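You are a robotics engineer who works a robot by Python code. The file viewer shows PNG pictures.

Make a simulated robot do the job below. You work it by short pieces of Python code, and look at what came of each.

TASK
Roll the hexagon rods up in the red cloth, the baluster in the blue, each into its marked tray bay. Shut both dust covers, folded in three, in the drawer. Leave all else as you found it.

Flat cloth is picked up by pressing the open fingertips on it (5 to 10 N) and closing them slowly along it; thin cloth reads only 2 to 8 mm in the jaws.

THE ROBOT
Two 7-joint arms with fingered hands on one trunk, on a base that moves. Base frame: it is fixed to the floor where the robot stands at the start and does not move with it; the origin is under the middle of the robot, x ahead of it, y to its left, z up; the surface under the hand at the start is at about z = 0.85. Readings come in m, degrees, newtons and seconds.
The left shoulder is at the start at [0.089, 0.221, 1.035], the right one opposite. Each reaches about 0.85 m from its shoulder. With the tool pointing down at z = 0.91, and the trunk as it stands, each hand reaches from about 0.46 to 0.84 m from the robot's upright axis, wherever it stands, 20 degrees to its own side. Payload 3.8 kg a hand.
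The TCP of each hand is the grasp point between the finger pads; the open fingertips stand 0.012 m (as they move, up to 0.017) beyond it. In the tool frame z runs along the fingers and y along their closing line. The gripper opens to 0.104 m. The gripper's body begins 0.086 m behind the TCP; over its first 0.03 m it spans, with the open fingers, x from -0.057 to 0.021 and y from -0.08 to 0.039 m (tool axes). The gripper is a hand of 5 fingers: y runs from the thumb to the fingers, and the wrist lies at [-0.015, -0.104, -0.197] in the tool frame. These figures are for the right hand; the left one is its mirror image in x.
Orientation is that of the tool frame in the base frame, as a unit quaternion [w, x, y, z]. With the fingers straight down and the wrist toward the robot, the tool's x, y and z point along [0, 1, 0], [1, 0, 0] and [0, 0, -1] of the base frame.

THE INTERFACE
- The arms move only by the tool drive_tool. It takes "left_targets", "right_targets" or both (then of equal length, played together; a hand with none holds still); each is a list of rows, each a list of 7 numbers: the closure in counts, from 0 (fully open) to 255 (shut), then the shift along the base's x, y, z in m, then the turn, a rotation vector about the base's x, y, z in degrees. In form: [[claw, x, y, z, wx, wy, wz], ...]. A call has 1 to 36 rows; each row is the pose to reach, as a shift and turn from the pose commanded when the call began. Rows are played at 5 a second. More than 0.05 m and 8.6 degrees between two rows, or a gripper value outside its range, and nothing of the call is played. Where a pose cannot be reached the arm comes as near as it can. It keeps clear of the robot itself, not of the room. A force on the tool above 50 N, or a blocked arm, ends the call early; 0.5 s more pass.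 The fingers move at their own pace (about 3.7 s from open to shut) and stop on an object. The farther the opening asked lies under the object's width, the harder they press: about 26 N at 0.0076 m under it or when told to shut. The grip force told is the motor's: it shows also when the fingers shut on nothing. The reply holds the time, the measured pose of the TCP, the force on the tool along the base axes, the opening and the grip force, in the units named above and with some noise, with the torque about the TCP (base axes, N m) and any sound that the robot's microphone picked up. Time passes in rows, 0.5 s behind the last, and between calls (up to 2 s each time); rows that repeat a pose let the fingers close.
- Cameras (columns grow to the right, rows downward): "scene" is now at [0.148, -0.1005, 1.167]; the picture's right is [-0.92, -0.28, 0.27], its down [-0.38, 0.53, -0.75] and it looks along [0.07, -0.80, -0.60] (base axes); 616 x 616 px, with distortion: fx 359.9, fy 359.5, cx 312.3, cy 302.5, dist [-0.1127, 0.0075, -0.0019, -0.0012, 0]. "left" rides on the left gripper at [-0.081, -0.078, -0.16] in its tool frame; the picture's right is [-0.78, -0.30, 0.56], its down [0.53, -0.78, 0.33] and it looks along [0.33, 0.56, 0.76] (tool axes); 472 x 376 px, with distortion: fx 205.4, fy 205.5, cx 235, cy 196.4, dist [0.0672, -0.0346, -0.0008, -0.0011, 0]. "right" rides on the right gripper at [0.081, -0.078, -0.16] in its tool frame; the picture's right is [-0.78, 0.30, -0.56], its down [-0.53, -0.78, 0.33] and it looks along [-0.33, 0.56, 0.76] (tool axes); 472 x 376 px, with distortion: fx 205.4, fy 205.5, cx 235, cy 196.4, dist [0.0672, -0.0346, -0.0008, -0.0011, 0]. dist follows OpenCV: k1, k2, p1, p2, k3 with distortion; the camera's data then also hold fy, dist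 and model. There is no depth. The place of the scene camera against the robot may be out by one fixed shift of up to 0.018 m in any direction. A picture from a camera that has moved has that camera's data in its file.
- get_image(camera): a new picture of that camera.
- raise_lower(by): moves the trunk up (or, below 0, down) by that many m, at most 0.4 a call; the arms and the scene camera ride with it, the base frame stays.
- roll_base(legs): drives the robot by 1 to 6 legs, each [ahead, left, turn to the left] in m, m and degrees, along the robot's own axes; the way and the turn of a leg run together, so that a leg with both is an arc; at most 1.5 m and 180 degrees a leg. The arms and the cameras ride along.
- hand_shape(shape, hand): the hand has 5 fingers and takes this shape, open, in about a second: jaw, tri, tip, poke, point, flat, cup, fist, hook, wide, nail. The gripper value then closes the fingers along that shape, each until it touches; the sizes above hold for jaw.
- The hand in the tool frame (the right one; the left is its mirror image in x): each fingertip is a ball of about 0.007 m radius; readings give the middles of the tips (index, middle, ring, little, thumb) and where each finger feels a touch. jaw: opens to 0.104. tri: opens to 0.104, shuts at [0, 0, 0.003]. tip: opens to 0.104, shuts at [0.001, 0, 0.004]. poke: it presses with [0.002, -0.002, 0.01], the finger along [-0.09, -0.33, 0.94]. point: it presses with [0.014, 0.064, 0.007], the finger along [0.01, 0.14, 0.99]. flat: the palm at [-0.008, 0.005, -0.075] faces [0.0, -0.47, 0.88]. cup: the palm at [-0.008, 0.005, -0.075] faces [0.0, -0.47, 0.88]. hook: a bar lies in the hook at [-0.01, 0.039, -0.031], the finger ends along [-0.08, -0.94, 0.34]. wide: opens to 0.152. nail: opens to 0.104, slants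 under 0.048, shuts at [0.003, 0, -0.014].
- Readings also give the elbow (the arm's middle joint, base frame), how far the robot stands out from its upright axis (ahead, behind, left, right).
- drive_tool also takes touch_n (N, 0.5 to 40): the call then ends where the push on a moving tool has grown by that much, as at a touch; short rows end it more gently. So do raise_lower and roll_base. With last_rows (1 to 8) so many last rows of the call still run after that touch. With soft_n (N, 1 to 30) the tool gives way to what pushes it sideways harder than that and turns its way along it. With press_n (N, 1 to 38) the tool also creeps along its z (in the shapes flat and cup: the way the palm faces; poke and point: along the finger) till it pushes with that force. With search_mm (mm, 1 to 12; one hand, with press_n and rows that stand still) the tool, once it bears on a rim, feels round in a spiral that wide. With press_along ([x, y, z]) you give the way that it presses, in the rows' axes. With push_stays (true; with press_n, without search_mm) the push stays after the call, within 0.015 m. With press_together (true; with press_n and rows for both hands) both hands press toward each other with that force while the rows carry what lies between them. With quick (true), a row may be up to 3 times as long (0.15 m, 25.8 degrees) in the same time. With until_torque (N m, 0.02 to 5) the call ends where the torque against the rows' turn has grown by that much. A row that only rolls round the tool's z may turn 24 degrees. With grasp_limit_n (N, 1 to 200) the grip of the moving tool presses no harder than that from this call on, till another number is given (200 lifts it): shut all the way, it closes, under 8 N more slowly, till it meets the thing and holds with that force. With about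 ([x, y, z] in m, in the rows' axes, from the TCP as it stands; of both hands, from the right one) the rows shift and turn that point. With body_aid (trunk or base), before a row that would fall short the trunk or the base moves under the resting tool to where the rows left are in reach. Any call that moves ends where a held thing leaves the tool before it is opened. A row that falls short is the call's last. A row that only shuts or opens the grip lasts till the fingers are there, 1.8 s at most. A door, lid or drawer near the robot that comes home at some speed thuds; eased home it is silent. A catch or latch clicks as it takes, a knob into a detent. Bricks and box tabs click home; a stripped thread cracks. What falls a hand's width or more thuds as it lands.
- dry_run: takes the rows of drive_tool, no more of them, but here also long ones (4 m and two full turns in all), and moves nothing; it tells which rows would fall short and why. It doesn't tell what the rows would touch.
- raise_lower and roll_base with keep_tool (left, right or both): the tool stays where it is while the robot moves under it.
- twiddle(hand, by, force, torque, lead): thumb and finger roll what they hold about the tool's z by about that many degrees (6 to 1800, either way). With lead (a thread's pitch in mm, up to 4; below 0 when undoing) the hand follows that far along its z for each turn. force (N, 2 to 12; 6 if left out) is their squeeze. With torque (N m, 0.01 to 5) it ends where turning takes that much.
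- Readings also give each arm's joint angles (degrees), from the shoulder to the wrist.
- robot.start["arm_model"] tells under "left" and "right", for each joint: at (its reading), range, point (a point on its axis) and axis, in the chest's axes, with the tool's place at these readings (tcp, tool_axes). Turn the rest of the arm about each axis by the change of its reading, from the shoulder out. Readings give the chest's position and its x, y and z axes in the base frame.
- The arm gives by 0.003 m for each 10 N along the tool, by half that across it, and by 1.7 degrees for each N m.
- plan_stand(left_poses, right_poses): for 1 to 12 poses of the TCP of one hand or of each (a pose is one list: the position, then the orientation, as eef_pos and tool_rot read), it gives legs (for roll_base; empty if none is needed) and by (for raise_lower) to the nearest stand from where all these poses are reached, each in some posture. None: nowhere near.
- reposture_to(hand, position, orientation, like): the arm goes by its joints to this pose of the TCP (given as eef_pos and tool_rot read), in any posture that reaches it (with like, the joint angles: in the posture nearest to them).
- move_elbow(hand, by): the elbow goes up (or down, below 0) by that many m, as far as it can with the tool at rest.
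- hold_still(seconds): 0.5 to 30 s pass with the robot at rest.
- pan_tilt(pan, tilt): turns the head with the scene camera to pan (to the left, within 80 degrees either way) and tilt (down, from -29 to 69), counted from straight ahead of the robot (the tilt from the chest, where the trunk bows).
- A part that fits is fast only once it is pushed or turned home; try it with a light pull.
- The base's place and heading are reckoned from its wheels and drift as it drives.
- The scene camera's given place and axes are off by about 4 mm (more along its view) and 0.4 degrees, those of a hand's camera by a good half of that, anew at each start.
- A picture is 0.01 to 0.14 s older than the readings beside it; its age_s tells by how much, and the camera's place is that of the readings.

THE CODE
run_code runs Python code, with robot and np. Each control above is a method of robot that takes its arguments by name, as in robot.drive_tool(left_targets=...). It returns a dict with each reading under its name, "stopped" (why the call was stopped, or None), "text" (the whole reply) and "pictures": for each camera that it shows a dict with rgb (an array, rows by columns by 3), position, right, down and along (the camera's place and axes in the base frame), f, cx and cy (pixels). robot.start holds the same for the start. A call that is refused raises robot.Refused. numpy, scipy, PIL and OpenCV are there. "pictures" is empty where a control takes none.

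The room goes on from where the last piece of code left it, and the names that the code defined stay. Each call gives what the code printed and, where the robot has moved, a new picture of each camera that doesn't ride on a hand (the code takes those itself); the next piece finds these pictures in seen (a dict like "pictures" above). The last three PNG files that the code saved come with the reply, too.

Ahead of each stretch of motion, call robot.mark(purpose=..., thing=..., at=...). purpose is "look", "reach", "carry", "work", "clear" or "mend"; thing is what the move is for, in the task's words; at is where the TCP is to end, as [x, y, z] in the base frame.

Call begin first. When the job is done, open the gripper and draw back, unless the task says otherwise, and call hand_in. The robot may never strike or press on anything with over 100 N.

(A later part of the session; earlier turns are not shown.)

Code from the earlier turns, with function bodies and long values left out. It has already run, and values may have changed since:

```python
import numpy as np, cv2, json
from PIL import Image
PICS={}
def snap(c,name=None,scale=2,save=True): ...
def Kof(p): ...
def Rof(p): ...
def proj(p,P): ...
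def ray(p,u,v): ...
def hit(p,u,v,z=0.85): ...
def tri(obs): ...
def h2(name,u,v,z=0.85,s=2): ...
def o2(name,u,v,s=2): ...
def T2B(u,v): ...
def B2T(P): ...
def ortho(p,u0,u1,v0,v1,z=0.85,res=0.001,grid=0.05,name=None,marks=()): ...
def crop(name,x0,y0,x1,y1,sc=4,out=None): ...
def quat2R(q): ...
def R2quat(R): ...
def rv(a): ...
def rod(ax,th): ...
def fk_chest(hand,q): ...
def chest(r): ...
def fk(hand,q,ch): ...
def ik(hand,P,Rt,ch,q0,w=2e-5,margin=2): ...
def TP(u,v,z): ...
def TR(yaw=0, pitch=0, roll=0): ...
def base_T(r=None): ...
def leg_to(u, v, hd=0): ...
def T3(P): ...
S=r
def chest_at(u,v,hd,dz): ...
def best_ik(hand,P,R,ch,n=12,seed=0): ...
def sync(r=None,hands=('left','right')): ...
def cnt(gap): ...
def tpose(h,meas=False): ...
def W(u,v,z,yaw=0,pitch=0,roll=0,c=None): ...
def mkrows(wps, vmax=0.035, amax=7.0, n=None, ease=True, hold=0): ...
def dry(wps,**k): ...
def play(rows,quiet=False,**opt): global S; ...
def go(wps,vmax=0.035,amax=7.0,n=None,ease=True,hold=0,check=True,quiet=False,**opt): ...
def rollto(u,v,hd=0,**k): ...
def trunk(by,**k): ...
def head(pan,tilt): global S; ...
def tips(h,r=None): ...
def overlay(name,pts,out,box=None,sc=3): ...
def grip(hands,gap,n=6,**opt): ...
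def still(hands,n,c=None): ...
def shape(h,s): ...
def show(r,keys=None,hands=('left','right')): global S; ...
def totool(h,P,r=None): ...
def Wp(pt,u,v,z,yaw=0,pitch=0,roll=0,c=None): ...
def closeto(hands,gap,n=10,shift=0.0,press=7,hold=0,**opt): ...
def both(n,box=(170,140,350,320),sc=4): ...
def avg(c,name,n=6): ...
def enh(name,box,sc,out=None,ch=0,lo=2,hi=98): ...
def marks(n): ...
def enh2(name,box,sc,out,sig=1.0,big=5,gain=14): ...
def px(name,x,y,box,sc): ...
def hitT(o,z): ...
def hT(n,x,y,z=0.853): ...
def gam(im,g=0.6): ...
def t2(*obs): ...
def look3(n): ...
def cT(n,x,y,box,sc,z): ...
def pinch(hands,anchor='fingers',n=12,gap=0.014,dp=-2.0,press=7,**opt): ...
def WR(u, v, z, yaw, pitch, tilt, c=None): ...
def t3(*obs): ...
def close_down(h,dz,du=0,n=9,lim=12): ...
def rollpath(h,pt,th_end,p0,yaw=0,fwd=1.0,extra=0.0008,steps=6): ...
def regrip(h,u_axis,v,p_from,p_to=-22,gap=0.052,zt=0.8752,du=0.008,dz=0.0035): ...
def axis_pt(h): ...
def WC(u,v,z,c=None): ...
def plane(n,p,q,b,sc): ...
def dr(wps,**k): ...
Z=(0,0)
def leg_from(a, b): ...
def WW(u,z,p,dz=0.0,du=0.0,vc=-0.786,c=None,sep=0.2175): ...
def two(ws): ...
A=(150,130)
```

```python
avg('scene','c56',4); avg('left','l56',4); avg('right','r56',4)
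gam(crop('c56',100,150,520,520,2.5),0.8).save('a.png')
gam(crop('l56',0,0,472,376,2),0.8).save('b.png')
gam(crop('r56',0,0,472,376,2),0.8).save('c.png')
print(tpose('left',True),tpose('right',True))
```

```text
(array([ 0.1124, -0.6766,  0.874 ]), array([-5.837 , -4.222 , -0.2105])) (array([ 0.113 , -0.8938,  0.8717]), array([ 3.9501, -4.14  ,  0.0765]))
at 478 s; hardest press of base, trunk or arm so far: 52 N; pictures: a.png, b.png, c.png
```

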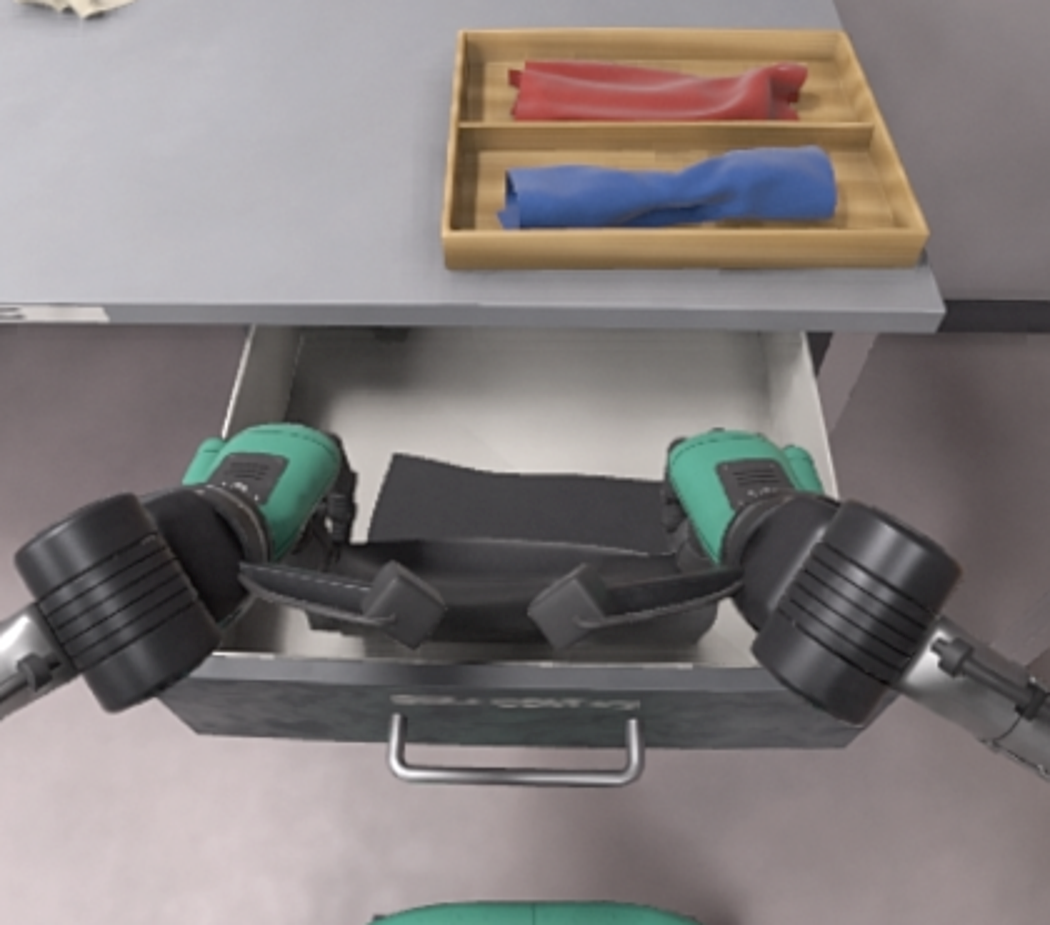

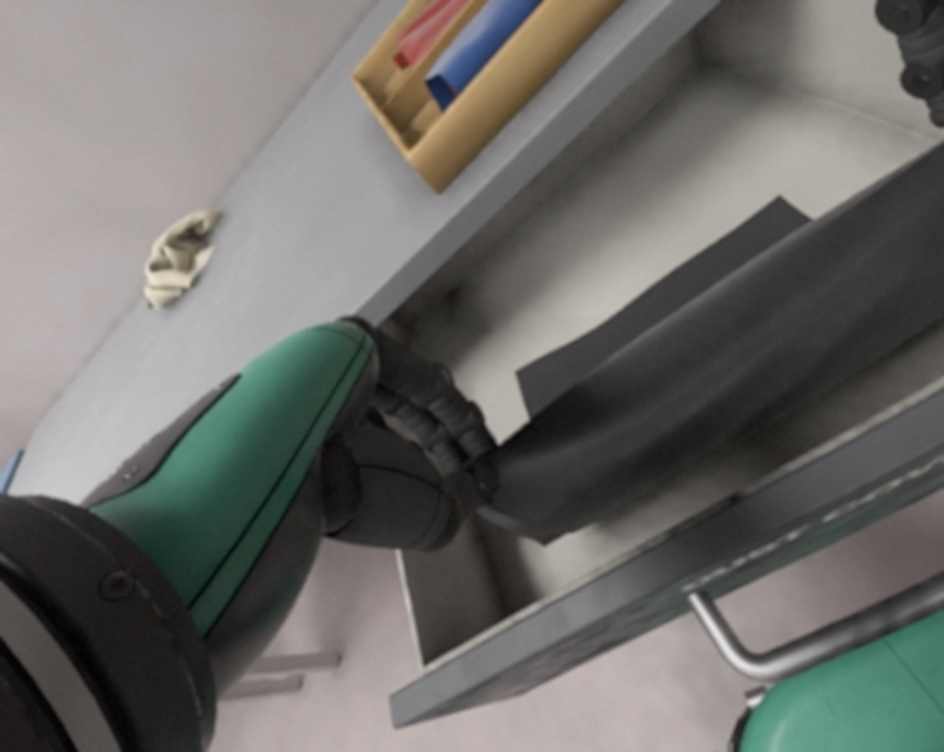

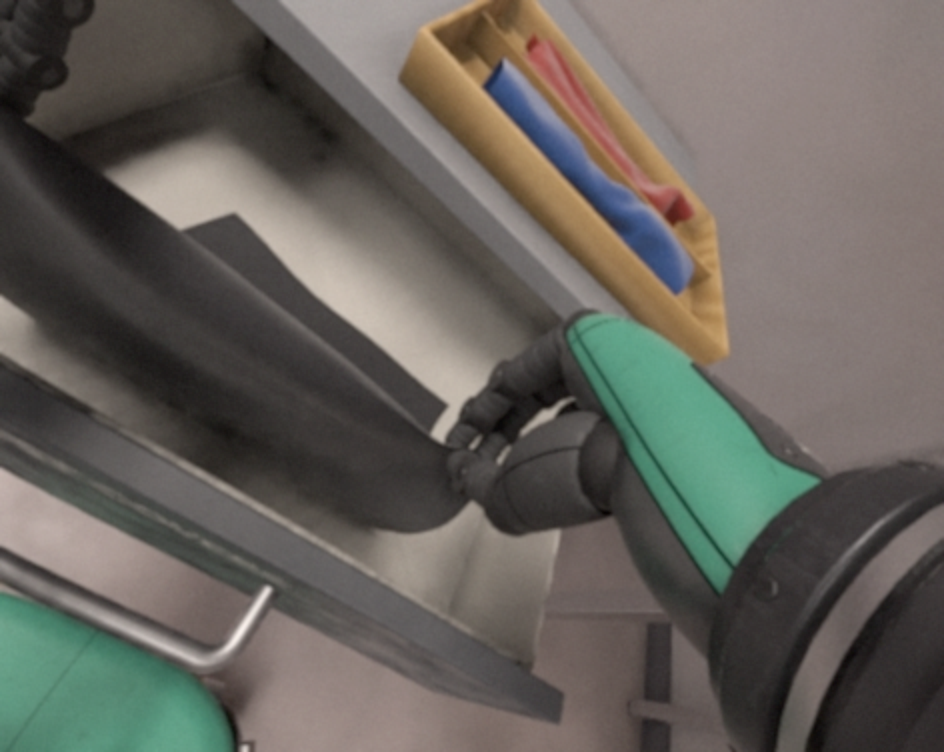

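```python
z=0.695
print('scene FL',cT('c56',394,454,(100,150),2.5,z), 'mid',cT('c56',520,472,(100,150),2.5,z),'R',cT('c56',660,481,(100,150),2.5,z))
print('left FL',hT('l56',518,371,z),'FR',hT('l56',780,196,z), 'mid',hT('l56',640,297,z), 'nearL',hT('l56',545,543,z))
print('right FL',hT('r56',236,213,z),'FR',hT('r56',446,406,z),'mid',hT('r56',330,305,z), 'near', hT('r56',372,529,z))
print(t3(('l56',518,371,(0,0),2),('r56',236,213,(0,0),2)), t3(('l56',780,196,(0,0),2),('r56',446,406,(0,0),2)))
```

```text
scene FL [ 0.2984 -0.6699  0.695 ] mid [ 0.2805 -0.7828  0.695 ] R [ 0.2718 -0.9056  0.695 ]
left FL [ 0.2944 -0.682   0.695 ] FR [ 0.2663 -0.9426  0.695 ] mid [ 0.2726 -0.8154  0.695 ] nearL [ 0.1296 -0.6252  0.695 ]
right FL [ 0.3057 -0.6748  0.695 ] FR [ 0.272  -0.9324  0.695 ] mid [ 0.2864 -0.7829  0.695 ] near [ 0.1264 -0.9205  0.695 ]
(array([ 0.2769, -0.6872,  0.7221]), array([0.004, 0.004])) (array([ 0.2329, -0.9155,  0.7427]), array([0.002, 0.002]))
at 478 s; hardest press of base, trunk or arm so far: 52 N; pictures: none, as the robot has not moved
```

```python
robot.mark(purpose='work',thing='grey dust cover',at=TP(0.273,-0.894,0.714).tolist())
wps=two([WW(0.140,0.860,-4,du=0.003),WW(0.203,0.796,-6,du=0.008),WW(0.273,0.715,-9,du=0.015)])
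r=go(wps,vmax=0.016)
show(r)
avg('scene','c57',4); avg('left','l57',4); avg('right','r57',4)
gam(crop('c57',100,150,520,520,2.5),0.7).save('a.png')
gam(crop('l57',0,0,472,376,2),0.7).save('b.png')
gam(crop('r57',0,0,472,376,2),0.7).save('c.png')
```

```text
t 482.7 stopped: None
  left T [ 0.2871 -0.6767  0.7151] ypr [-6.1 -9.   0. ] F [-0.9, -0.2, 0.3] Tq [0.0, -0.08, 0.03] gap 0.0078 gf 18.1 q [ 24  22 -48  74  -3 -38  49] elb [-0.11 -0.49  1.01]
  right T [ 0.2727 -0.8941  0.7146] ypr [ 4.1 -9.2 -0. ] F [0.3, 0.5, 0.8] Tq [-0.04, 0.01, -0.04] gap 0.0036 gf 17.2 q [ 20  20 -47  76 -10 -41  54] elb [-0.12 -1.1   1.  ]
t 482.7 stopped: None
  left T [ 0.2871 -0.6767  0.7151] ypr [-6.1 -9.   0. ] F [-0.9, -0.2, 0.3] Tq [0.0, -0.08, 0.03] gap 0.0078 gf 18.1 q [ 24  22 -48  74  -3 -38  49] elb [-0.11 -0.49  1.01]
  right T [ 0.2727 -0.8941  0.7146] ypr [ 4.1 -9.2 -0. ] F [0.3, 0.5, 0.8] Tq [-0.04, 0.01, -0.04] gap 0.0036 gf 17.2 q [ 20  20 -47  76 -10 -41  54] elb [-0.12 -1.1   1.  ]
at 483 s; hardest press of base, trunk or arm so far: 52 N; pictures: scene, a.png, b.png, c.png
```

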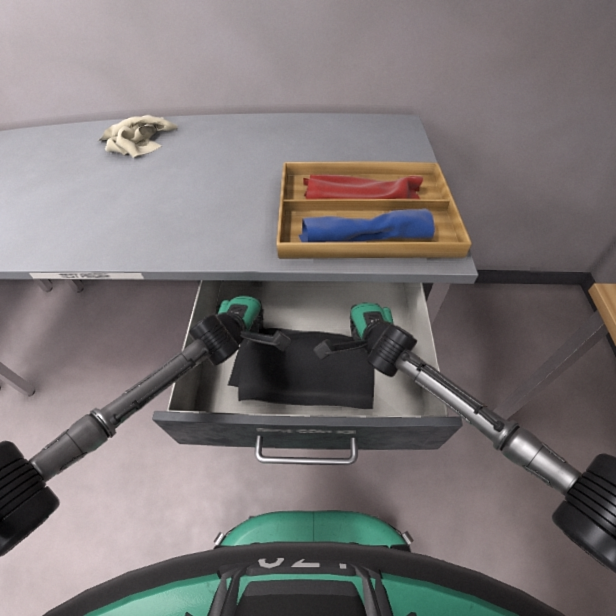

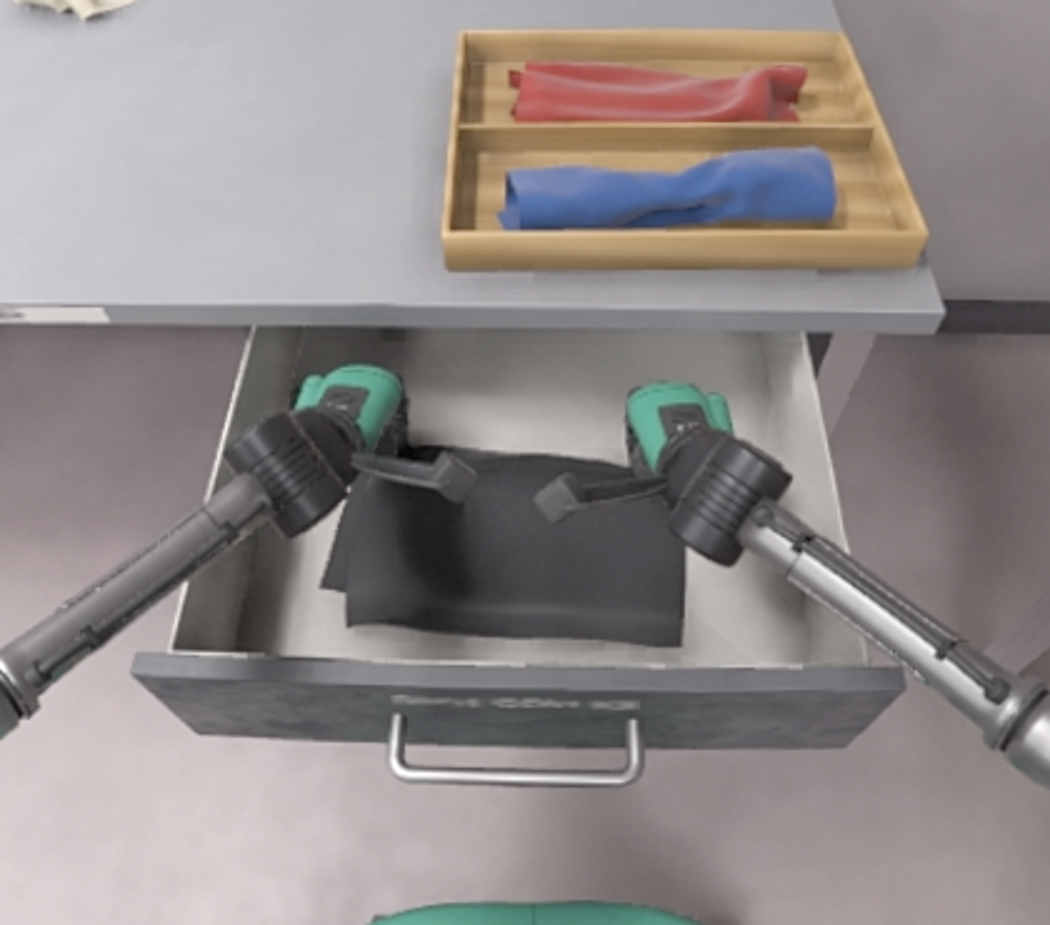

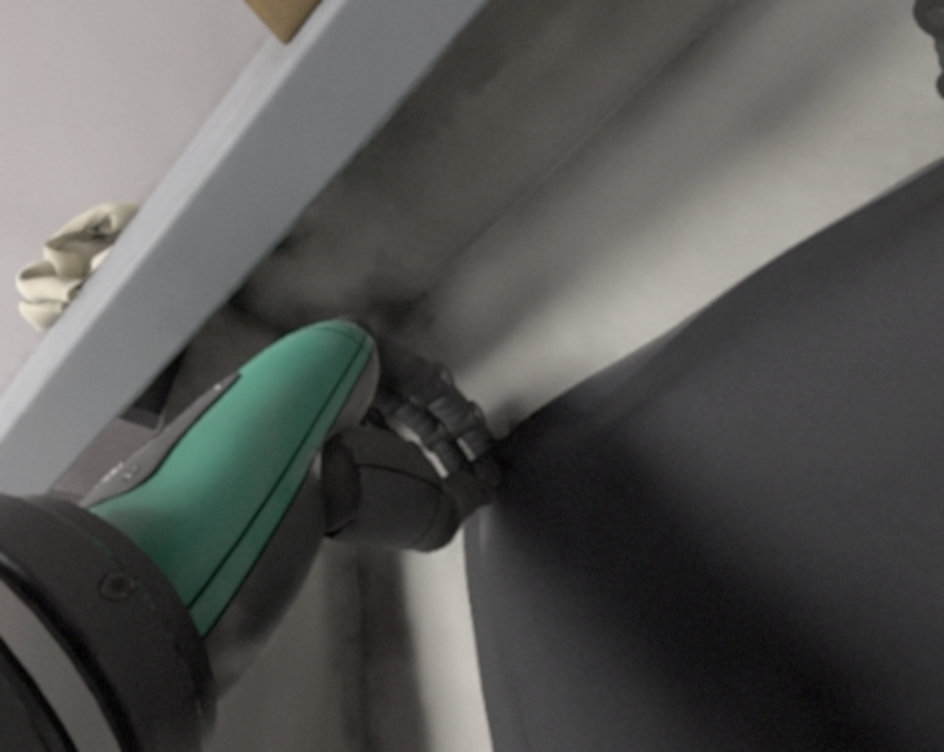

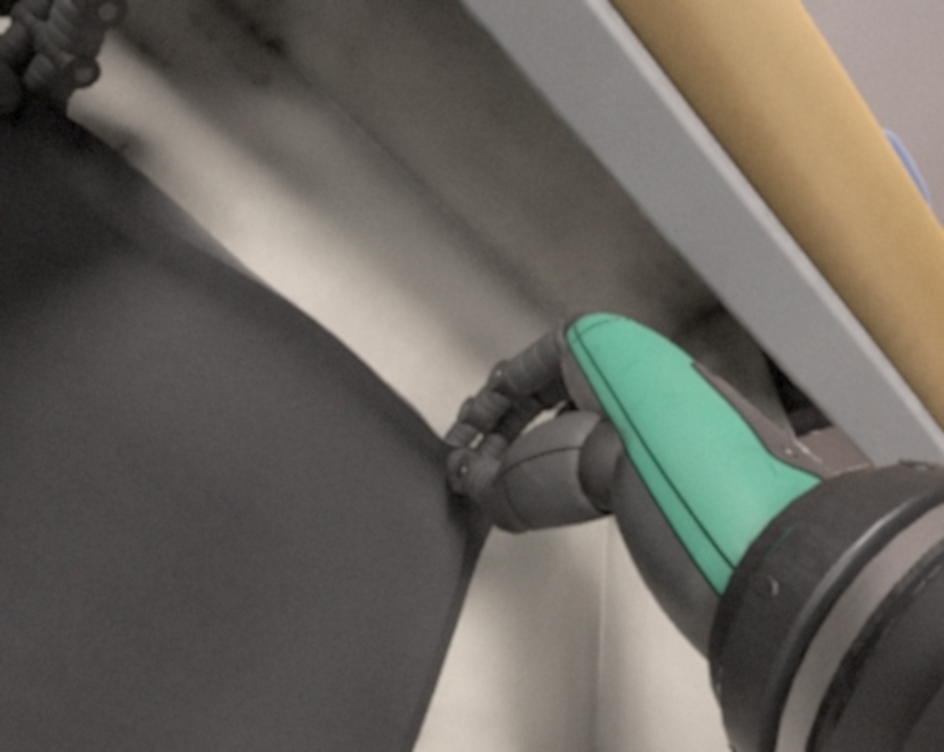

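```python
robot.mark(purpose='clear',thing='grey dust cover',at=TP(0.22,-0.93,1.02).tolist())
c=cnt(0.034)
wps=two([WW(0.276,0.720,-9,du=0.015,c=c)])
r=go(wps,n=6,quiet=True)
wps={'left':[W(0.280,-0.677,0.76,-6,-10,c=c),W(0.235,-0.665,0.90,-6,-14,c=cnt(0.05)),W(0.23,-0.63,1.04,-6,-20,c=cnt(0.06))],
     'right':[W(0.266,-0.894,0.76,4,-10,c=c),W(0.235,-0.905,0.90,4,-14,c=cnt(0.05)),W(0.23,-0.95,1.04,4,-20,c=cnt(0.06))]}
r=go(wps,vmax=0.035)
avg('scene','c58',6); avg('left','l58',4); avg('right','r58',4)
gam(crop('c58',150,260,470,480,3.2),0.6).save('a.png')
gam(crop('l58',0,0,472,376,2),0.7).save('b.png')
gam(crop('r58',0,0,472,376,2),0.7).save('c.png')
print(S['text'])
```

```text
t 487.6 stopped: None
  left T [ 0.2298 -0.6285  1.0401] ypr [ -5.8 -20.   -0. ] F [-1.4, 0.0, 0.4] Tq [0.0, -0.09, 0.06] gap 0.0605 gf 0.0 q [ 23  50 -30 134  18 -72  47] elb [-0.13 -0.36  1.08]
  right T [ 0.2296 -0.9494  1.0401] ypr [  4.1 -19.8  -0.2] F [0.0, 0.7, -0.4] Tq [-0.09, -0.05, -0.1] gap 0.0591 gf 0.1 q [ 22  44 -29 134  13 -77  46] elb [-0.12 -1.21  1.06]
t: 487.6
left_eef_pos: [0.0848, -0.6638, 1.0401]
left_tool_rot: [0.141, 0.8, 0.575, 0.101]
left_force: [-1.4, 0.0, 0.4]
left_wrist_torque: [0.0, -0.09, 0.06]
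left_finger_gap: 0.0605
left_grip_force: 0.0
left_shape: jaw
left_fingertips: [[-0.0061, 0.0359, 0.0041], [0.0109, 0.037, 0.004], [0.0281, 0.0362, -0.0002], [0.0421, 0.0402, -0.0119], [-0.0004, -0.0369, 0.0025]]
left_joint angles: [22.7, 50.4, -29.7, 133.6, 17.8, -71.7, 47.3]
left_elbow: [-0.2109, -0.3201, 1.083]
right_eef_pos: [0.0135, -0.9767, 1.0401]
right_tool_rot: [0.132, 0.748, 0.642, 0.111]
right_force: [0.0, 0.7, -0.4]
right_wrist_torque: [-0.09, -0.05, -0.1]
right_finger_gap: 0.0591
right_grip_force: 0.1
right_shape: jaw
right_fingertips: [[0.0055, 0.0369, 0.0047], [-0.0115, 0.0372, 0.0034], [-0.0282, 0.037, -0.0004], [-0.042, 0.0387, -0.0121], [-0.0002, -0.0373, 0.0024]]
right_joint angles: [21.6, 44.5, -29.3, 134.0, 12.9, -77.1, 46.1]
right_elbow: [-0.3901, -1.1538, 1.061]
left joints allow a turn about the tool's z of: [230.0, -60.0]
right joints allow a turn about the tool's z of: [80.0, -240.0]
trunk travel left (down, up): [-0.331, 0.125]
robot x, y, heading: [-0.4171, -0.721, -12.2]
stands out: [0.53, 0.38, 0.51, 0.49]
chest position: [-0.4333, -0.7186, 1.2604]
chest axes: [[0.9759, -0.214, -0.0429], [0.2142, 0.9768, 0.0], [0.0419, -0.0091, 0.9991]]
head pan, tilt: [0.0, 49.9]
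hardest press of base, trunk or arm so far: 52 N
stops so far: 1
at 488 s; hardest press of base, trunk or arm so far: 52 N; pictures: scene, a.png, b.png, c.png
```

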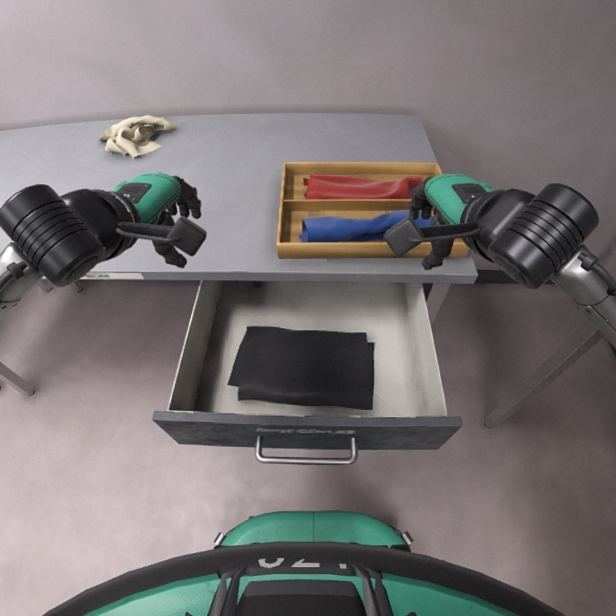

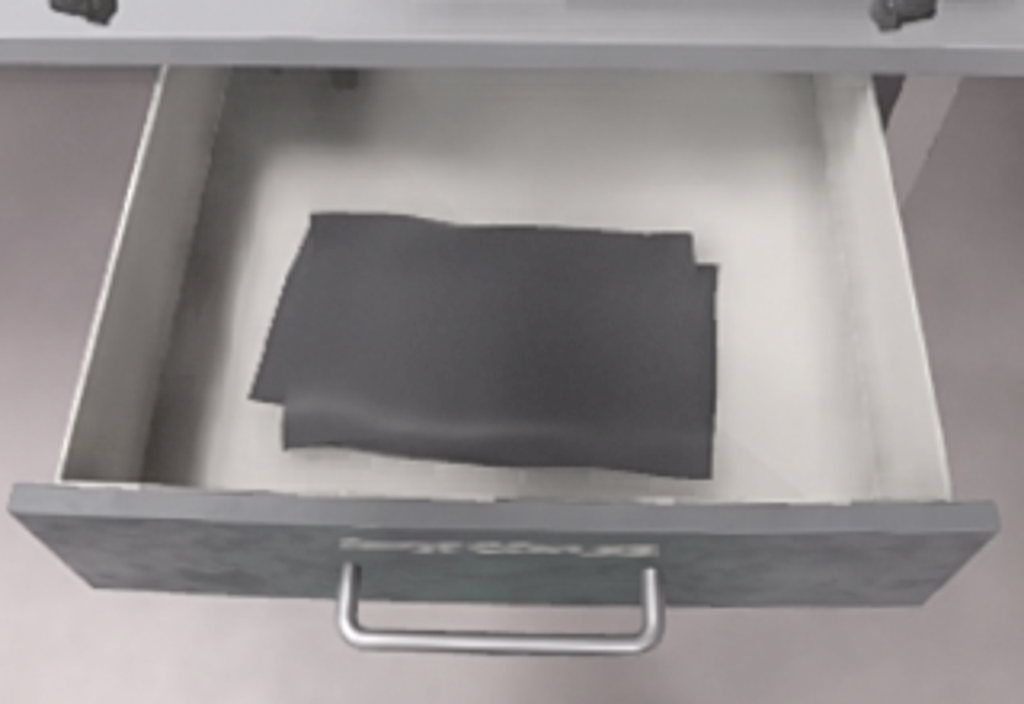

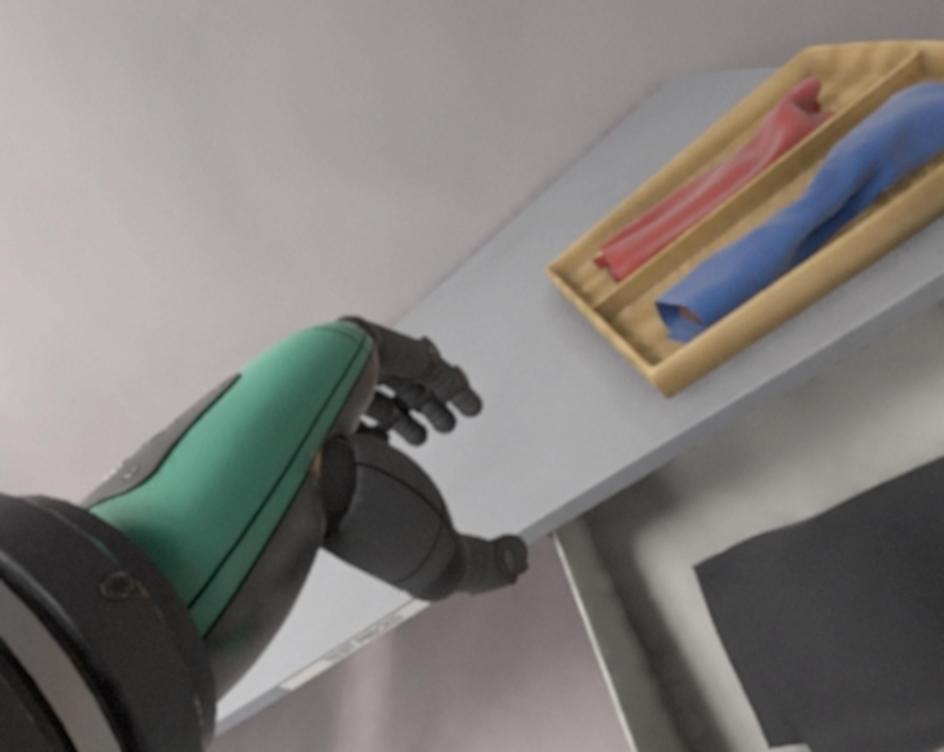

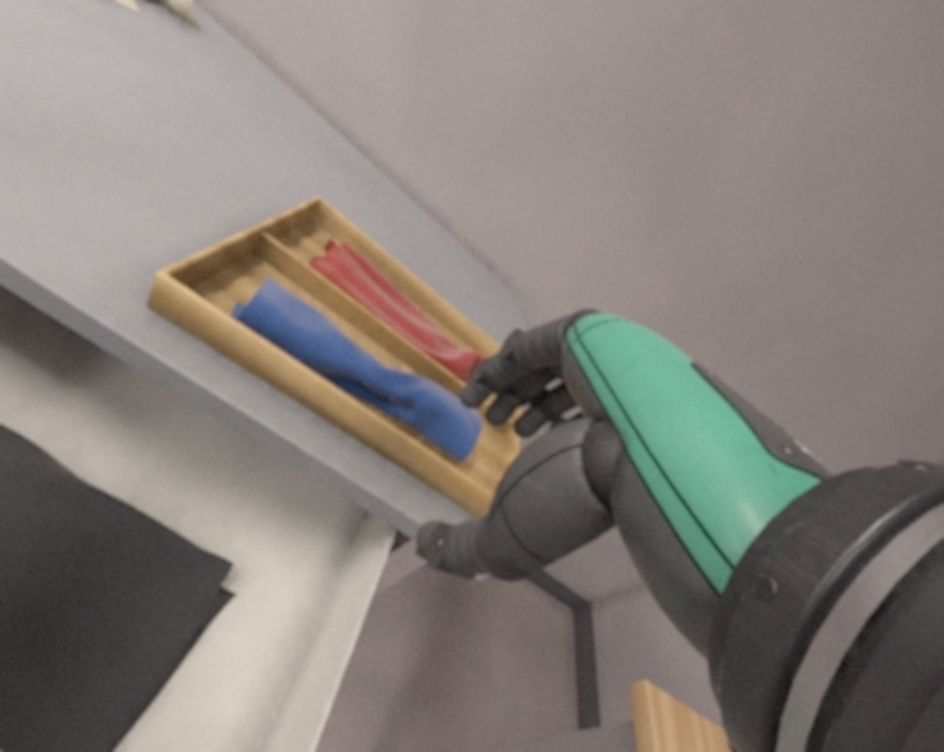

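```python
for nm,(x,y) in dict(FL=(312,213),FR=(692,234),FR2=(718,266),NR=(712,478),NL=(283,450),NL2=(248,398)).items():
    print(nm,cT('c58',x,y,(150,260),3.2,0.70))
print(list(PICS.keys()))
gam(crop('c58',85,100,195,170,9),1.0).save('a.png')
```

```text
FL [ 0.3095 -0.6463  0.7   ]
FR [ 0.2939 -0.9117  0.7   ]
FR2 [ 0.268  -0.9274  0.7   ]
NR [ 0.1175 -0.9102  0.7   ]
NL [ 0.1335 -0.648   0.7   ]
NL2 [ 0.1679 -0.6214  0.7   ]
['s0', 'l0', 'r0', 's1', 's2', 's3', 's4', 's5', 'r5', 'l5', 'r6', 'r7', 's7', 'r8', 's8', 'l9', 's9', 'l10', 's10', 'l11', 'r11', 's11', 's12', 's13', 'l13', 'l14', 's14', 'r14', 's15', 'r15', 'r16', 's16', 'r17', 'l18', 'r18', 's18', 'l19', 'r19', 'l20', 'r20', 'l21', 'r21', 'l22', 'r22', 'l23', 'r23', 'l24', 'r24', 'l25', 'r25', 's25', 'l26', 'r26', 's26', 'l27', 'r27', 's27', 'l28', 'r28', 's28', 's29', 'l29', 'r29', 'l30', 'r30', 'l31', 'r31', 's31', 'l32', 'r32', 's32', 'l33', 'r33', 'l34', 'r34', 's34', 'l35', 'r35', 'l36', 'r36', 'l37', 'r37', 'l38', 'r38', 's38', 'l39', 'r39', 's39', 'l40', 'r40', 's40', 'l41', 'r41', 's41', 's42', 'l42', 'r42', 'l43', 'r43', 'l44', 'r44', 's44', 'r45', 'r46', 'r47', 'r48', 's48', 'r49', 's49', 'r50', 'r51', 'r52', 's52', 'r53', 's53', 'r54', 's54', 's55', 'l55', 'r55', 'l56', 'r56', 'l57', 'r57', 's57', 'l58', 'r58', 's58', 'l59', 'r59', 's59', 'l60', 'r60', 's60', 'c0', 'c1', 'c1a', 'l1', 'r1', 'c2', 'l2', 'r2', 'c3', 'l3', 'r3', 'c4', 'l4', 'r4', 'c5', 'tray1', 'c6', 'c7', 'l7', 'l8', 'c11', 'c12', 'r13', 'c13', 'c14', 'l15', 'c15', 'c16', 'c17', 'c18', 'c19', 'c20', 'c21', 'c22', 'c23', 'c24', 'c25', 'c28', 'c29', 'c30', 'c31', 'c32', 'c33', 'c34', 'c35', 'c36', 'c37', 'c38', 'c39', 'c40', 'c41', 'c42', 'c43', 'c45', 'c46', 'c47', 'c48', 'l49', 'c49', 'l50', 'c51', 'l51', 'c52', 'l52', 'c53', 'c54',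 'l54', 'c55', 'c56', 'c57', 'c58']
at 488 s; hardest press of base, trunk or arm so far: 52 N; pictures: a.png
```

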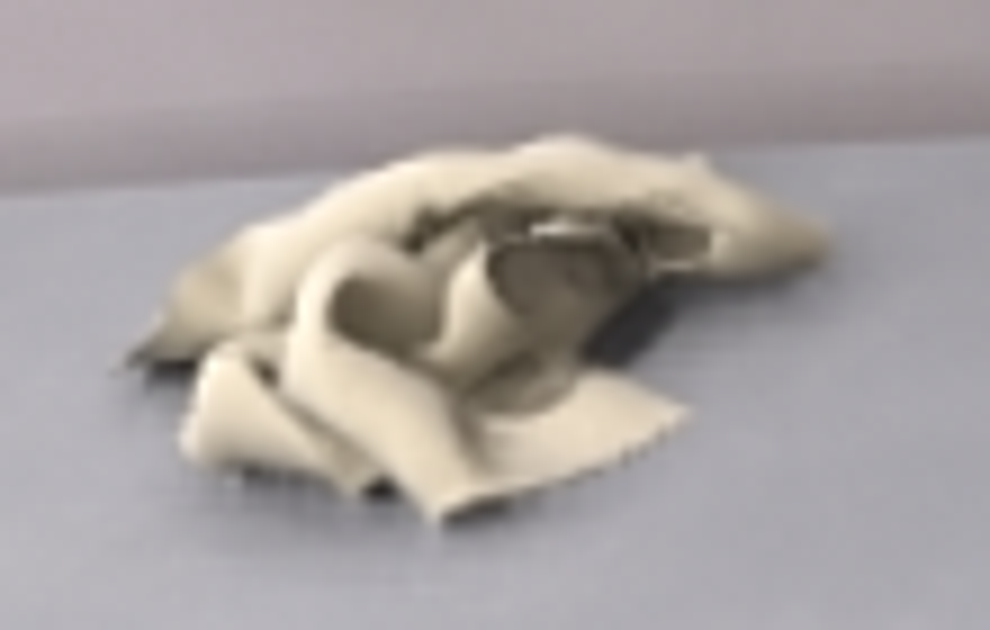

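```python
import cv2
from PIL import Image
P=TP(0.90,-0.25,0.87)
res=[]
for k,p in PICS.items():
    if not isinstance(p,dict) or 'position' not in p: continue
    d=P-np.array(p['position']); x=d@np.array(p['right']); y=d@np.array(p['down']); zz=d@np.array(p['along'])
    if zz<=0: continue
    px=p['cx']+p['f']*x/zz; py=p['cy']+p['f']*y/zz
    h,w=p['rgb'].shape[:2]
    if 20<px<w-20 and 20<py<h-20:
        res.append((np.linalg.norm(d)/p['f']*1000,k,int(px),int(py),np.round(T3(np.array(p['position'])),2)))
res.sort(key=lambda t:t[0])
for t in res[:30]: print(t)
```

```text
(np.float64(1.8480291724639966), 's5', 195, 260, array([ 0.36, -0.45,  1.2 ]))
(np.float64(1.8480685262242944), 's8', 195, 260, array([ 0.36, -0.45,  1.2 ]))
(np.float64(1.8484135478566888), 's7', 195, 260, array([ 0.36, -0.45,  1.2 ]))
(np.float64(1.849393358019747), 's10', 197, 261, array([ 0.36, -0.45,  1.2 ]))
(np.float64(1.8495129132663624), 's9', 198, 261, array([ 0.36, -0.45,  1.2 ]))
(np.float64(2.1105382641176367), 'l24', 129, 288, array([ 0.53, -0.13,  1.05]))
(np.float64(2.130601224942541), 'r35', 259, 75, array([ 0.49, -0.21,  1.02]))
(np.float64(2.171359865420925), 's1', 391, 156, array([0.22, 0.01, 1.15]))
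(np.float64(2.2004801552931035), 'c7', 454, 157, array([0.28, 0.02, 1.29]))
(np.float64(2.225259253363797), 'l11', 288, 135, array([ 0.52, -0.23,  1.12]))
(np.float64(2.2483036242530714), 'r31', 227, 118, array([ 0.46, -0.21,  0.99]))
(np.float64(2.256163539902805), 'r29', 227, 117, array([ 0.46, -0.21,  1.  ]))
(np.float64(2.286358371285485), 'r24', 340, 246, array([ 0.52, -0.46,  1.05]))
(np.float64(2.3091013549387416), 'r33', 227, 116, array([ 0.44, -0.21,  0.99]))
(np.float64(2.3205223103344035), 'r8', 332, 125, array([ 0.7 , -0.65,  1.03]))
(np.float64(2.3390730579938834), 'r6', 340, 133, array([ 0.71, -0.66,  1.03]))
(np.float64(2.350994765194756), 's11', 221, 389, array([ 0.28, -0.45,  1.41]))
(np.float64(2.3830003206505213), 'c6', 435, 209, array([0.26, 0.02, 1.37]))
(np.float64(2.4116911189308063), 'r7', 324, 144, array([ 0.71, -0.67,  1.06]))
(np.float64(2.4188056148259753), 'l23', 82, 306, array([ 0.46, -0.13,  1.06]))
(np.float64(2.4238498306026512), 'r27', 229, 112, array([ 0.42, -0.21,  0.99]))
(np.float64(2.4444045807566064), 'r25', 226, 115, array([ 0.42, -0.21,  1.  ]))
(np.float64(2.4489775711865303), 'r26', 225, 117, array([ 0.42, -0.21,  1.  ]))
(np.float64(2.4831831288995763), 'c30', 291, 182, array([ 0.16, -0.3 ,  1.37]))
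(np.float64(2.4843775911731143), 'c24', 291, 182, array([ 0.16, -0.3 ,  1.37]))
(np.float64(2.484951809606202), 'c33', 291, 182, array([ 0.16, -0.3 ,  1.37]))
(np.float64(2.4854173719785972), 'c31', 291, 182, array([ 0.16, -0.3 ,  1.37]))
(np.float64(2.4854796180097734), 'c23', 291, 182, array([ 0.16, -0.3 ,  1.37]))
(np.float64(2.485526081747624), 'c29', 291, 182, array([ 0.16, -0.3 ,  1.37]))
(np.float64(2.4856449559552964), 'c35', 291, 182, array([ 0.16, -0.3 ,  1.37]))
at 488 s; hardest press of base, trunk or arm so far: 52 N; pictures: none, as the robot has not moved
```

```python
def cropc(k,px,py,hw=80,hh=55,sc=6):
    return crop(k,px-hw,py-hh,px+hw,py+hh,sc)
def stack(keys,cx,cy,hw,hh,sc):
    ims=[]
    for k in keys:
        a=PICS[k]['rgb'].astype(np.float32)[cy-hh-6:cy+hh+6,cx-hw-6:cx+hw+6]
        a=cv2.resize(a,None,fx=sc,fy=sc,interpolation=cv2.INTER_CUBIC); ims.append(a)
    ref=ims[0].mean(2); out=[ims[0]]
    for a in ims[1:]:
        Wm=np.eye(2,3,dtype=np.float32)
        try:
            _,Wm=cv2.findTransformECC(ref,a.mean(2),Wm,cv2.MOTION_AFFINE,(3,100,1e-6))
            out.append(cv2.warpAffine(a,Wm,a.shape[1::-1],flags=cv2.INTER_LINEAR+cv2.WARP_INVERSE_MAP))
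        except Exception as e: print('x')
    m=np.mean(out,0)[6*sc:-6*sc,6*sc:-6*sc]
    m=m+0.9*(m-cv2.GaussianBlur(m,(0,0),sc*1.0))
    return Image.fromarray(np.clip(m,0,255).astype(np.uint8))
stack(['s5','s8','s7','s9','s10'],195,260,85,60,6).save('a.png')
stack(['c30','c24','c33','c31','c23','c29','c35'],291,182,62,48,8).save('b.png')
ims=[cropc('s11',221,389,62,55,4),cropc('c7',454,157,62,55,4),cropc('r8',332,125,62,55,4),cropc('l11',288,135,62,55,4)]
M=Image.new('RGB',(992,880))
for i,im in enumerate(ims): M.paste(im,((i%2)*496,(i//2)*440))
M.save('c.png')
```

```text
at 488 s; hardest press of base, trunk or arm so far: 52 N; pictures: a.png, b.png, c.png
```

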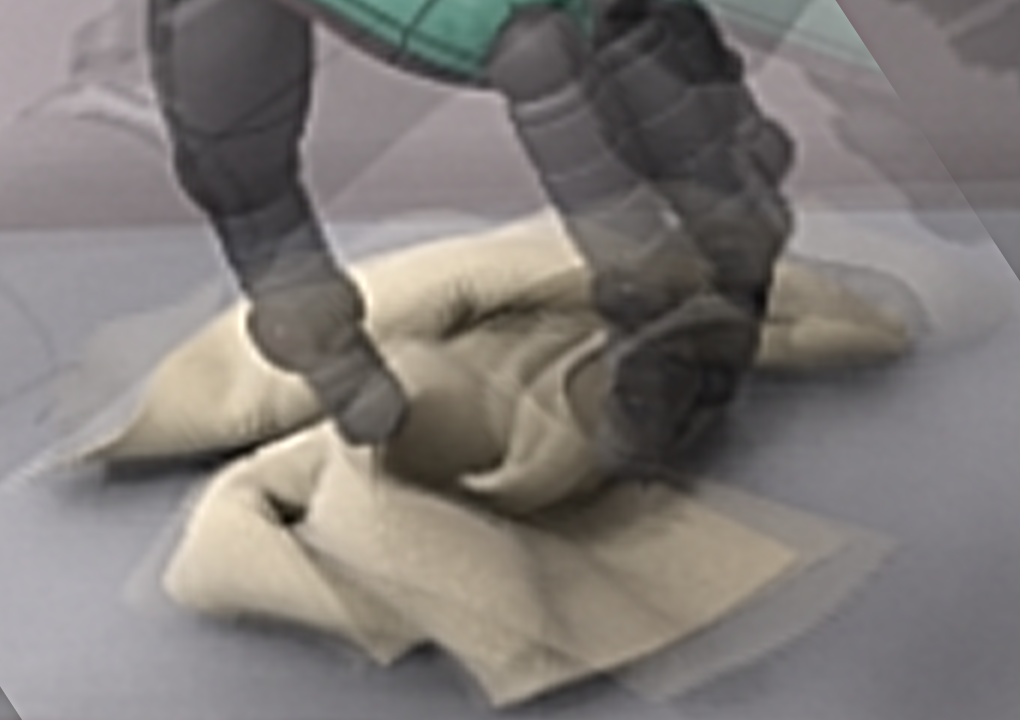

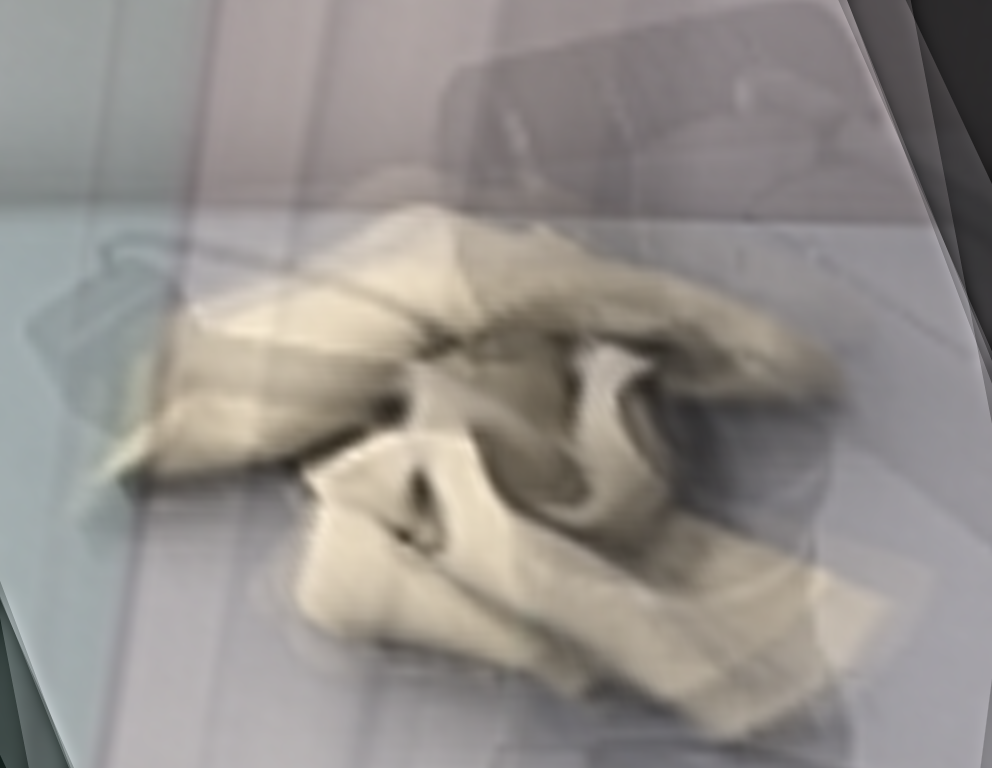

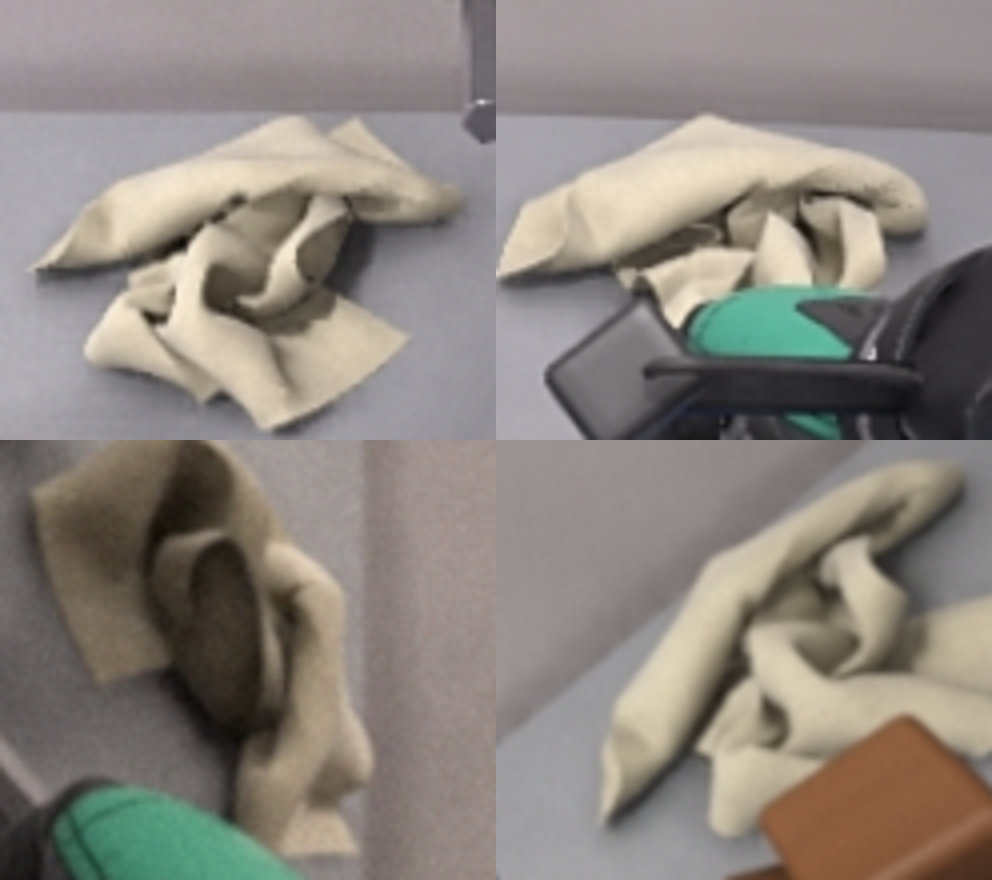

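```python
print(base_T())
robot.mark(purpose='reach',thing='beige dust cover',at=TP(0.63,-0.36,1.04).tolist())
b=base_T()
legs=[leg_from(tuple(b),(-0.22,-0.31,0.0)),leg_from((-0.22,-0.31,0.0),(0.14,-0.21,0.0))]
print(legs)
r=robot.roll_base(legs=legs); sync(r); show(r); print(base_T())
avg('scene','c59',8); avg('left','l59',6); avg('right','r59',6)
gam(crop('c59',230,150,430,300,5),1.0).save('a.png')
crop('l59',0,0,472,376,2).save('b.png')
crop('r59',0,0,472,376,2).save('c.png')
```

```text
[-0.247  -0.7955  0.6   ]
[[0.02699832889721457, 0.48549056281139086, 0.0], [0.36, 0.1, 0.0]]
t 494.1 stopped: None
  left T [ 0.6163 -0.0444  1.0398] ypr [ -6.2 -20.   -0.1] F [-1.1, 0.0, 0.4] Tq [0.02, -0.05, 0.04] gap 0.0605 gf 0.0 q [ 23  50 -30 134  18 -72  47] elb [0.25 0.23 1.08]
  right T [ 0.6141 -0.3649  1.0391] ypr [  3.7 -20.    0. ] F [0.2, 0.4, -0.7] Tq [-0.05, -0.07, -0.06] gap 0.0591 gf 0.1 q [ 21  45 -29 134  13 -77  46] elb [ 0.26 -0.63  1.06]
[ 0.1379 -0.2102  0.3   ]
at 494 s; hardest press of base, trunk or arm so far: 52 N; pictures: scene, a.png, b.png, c.png
```

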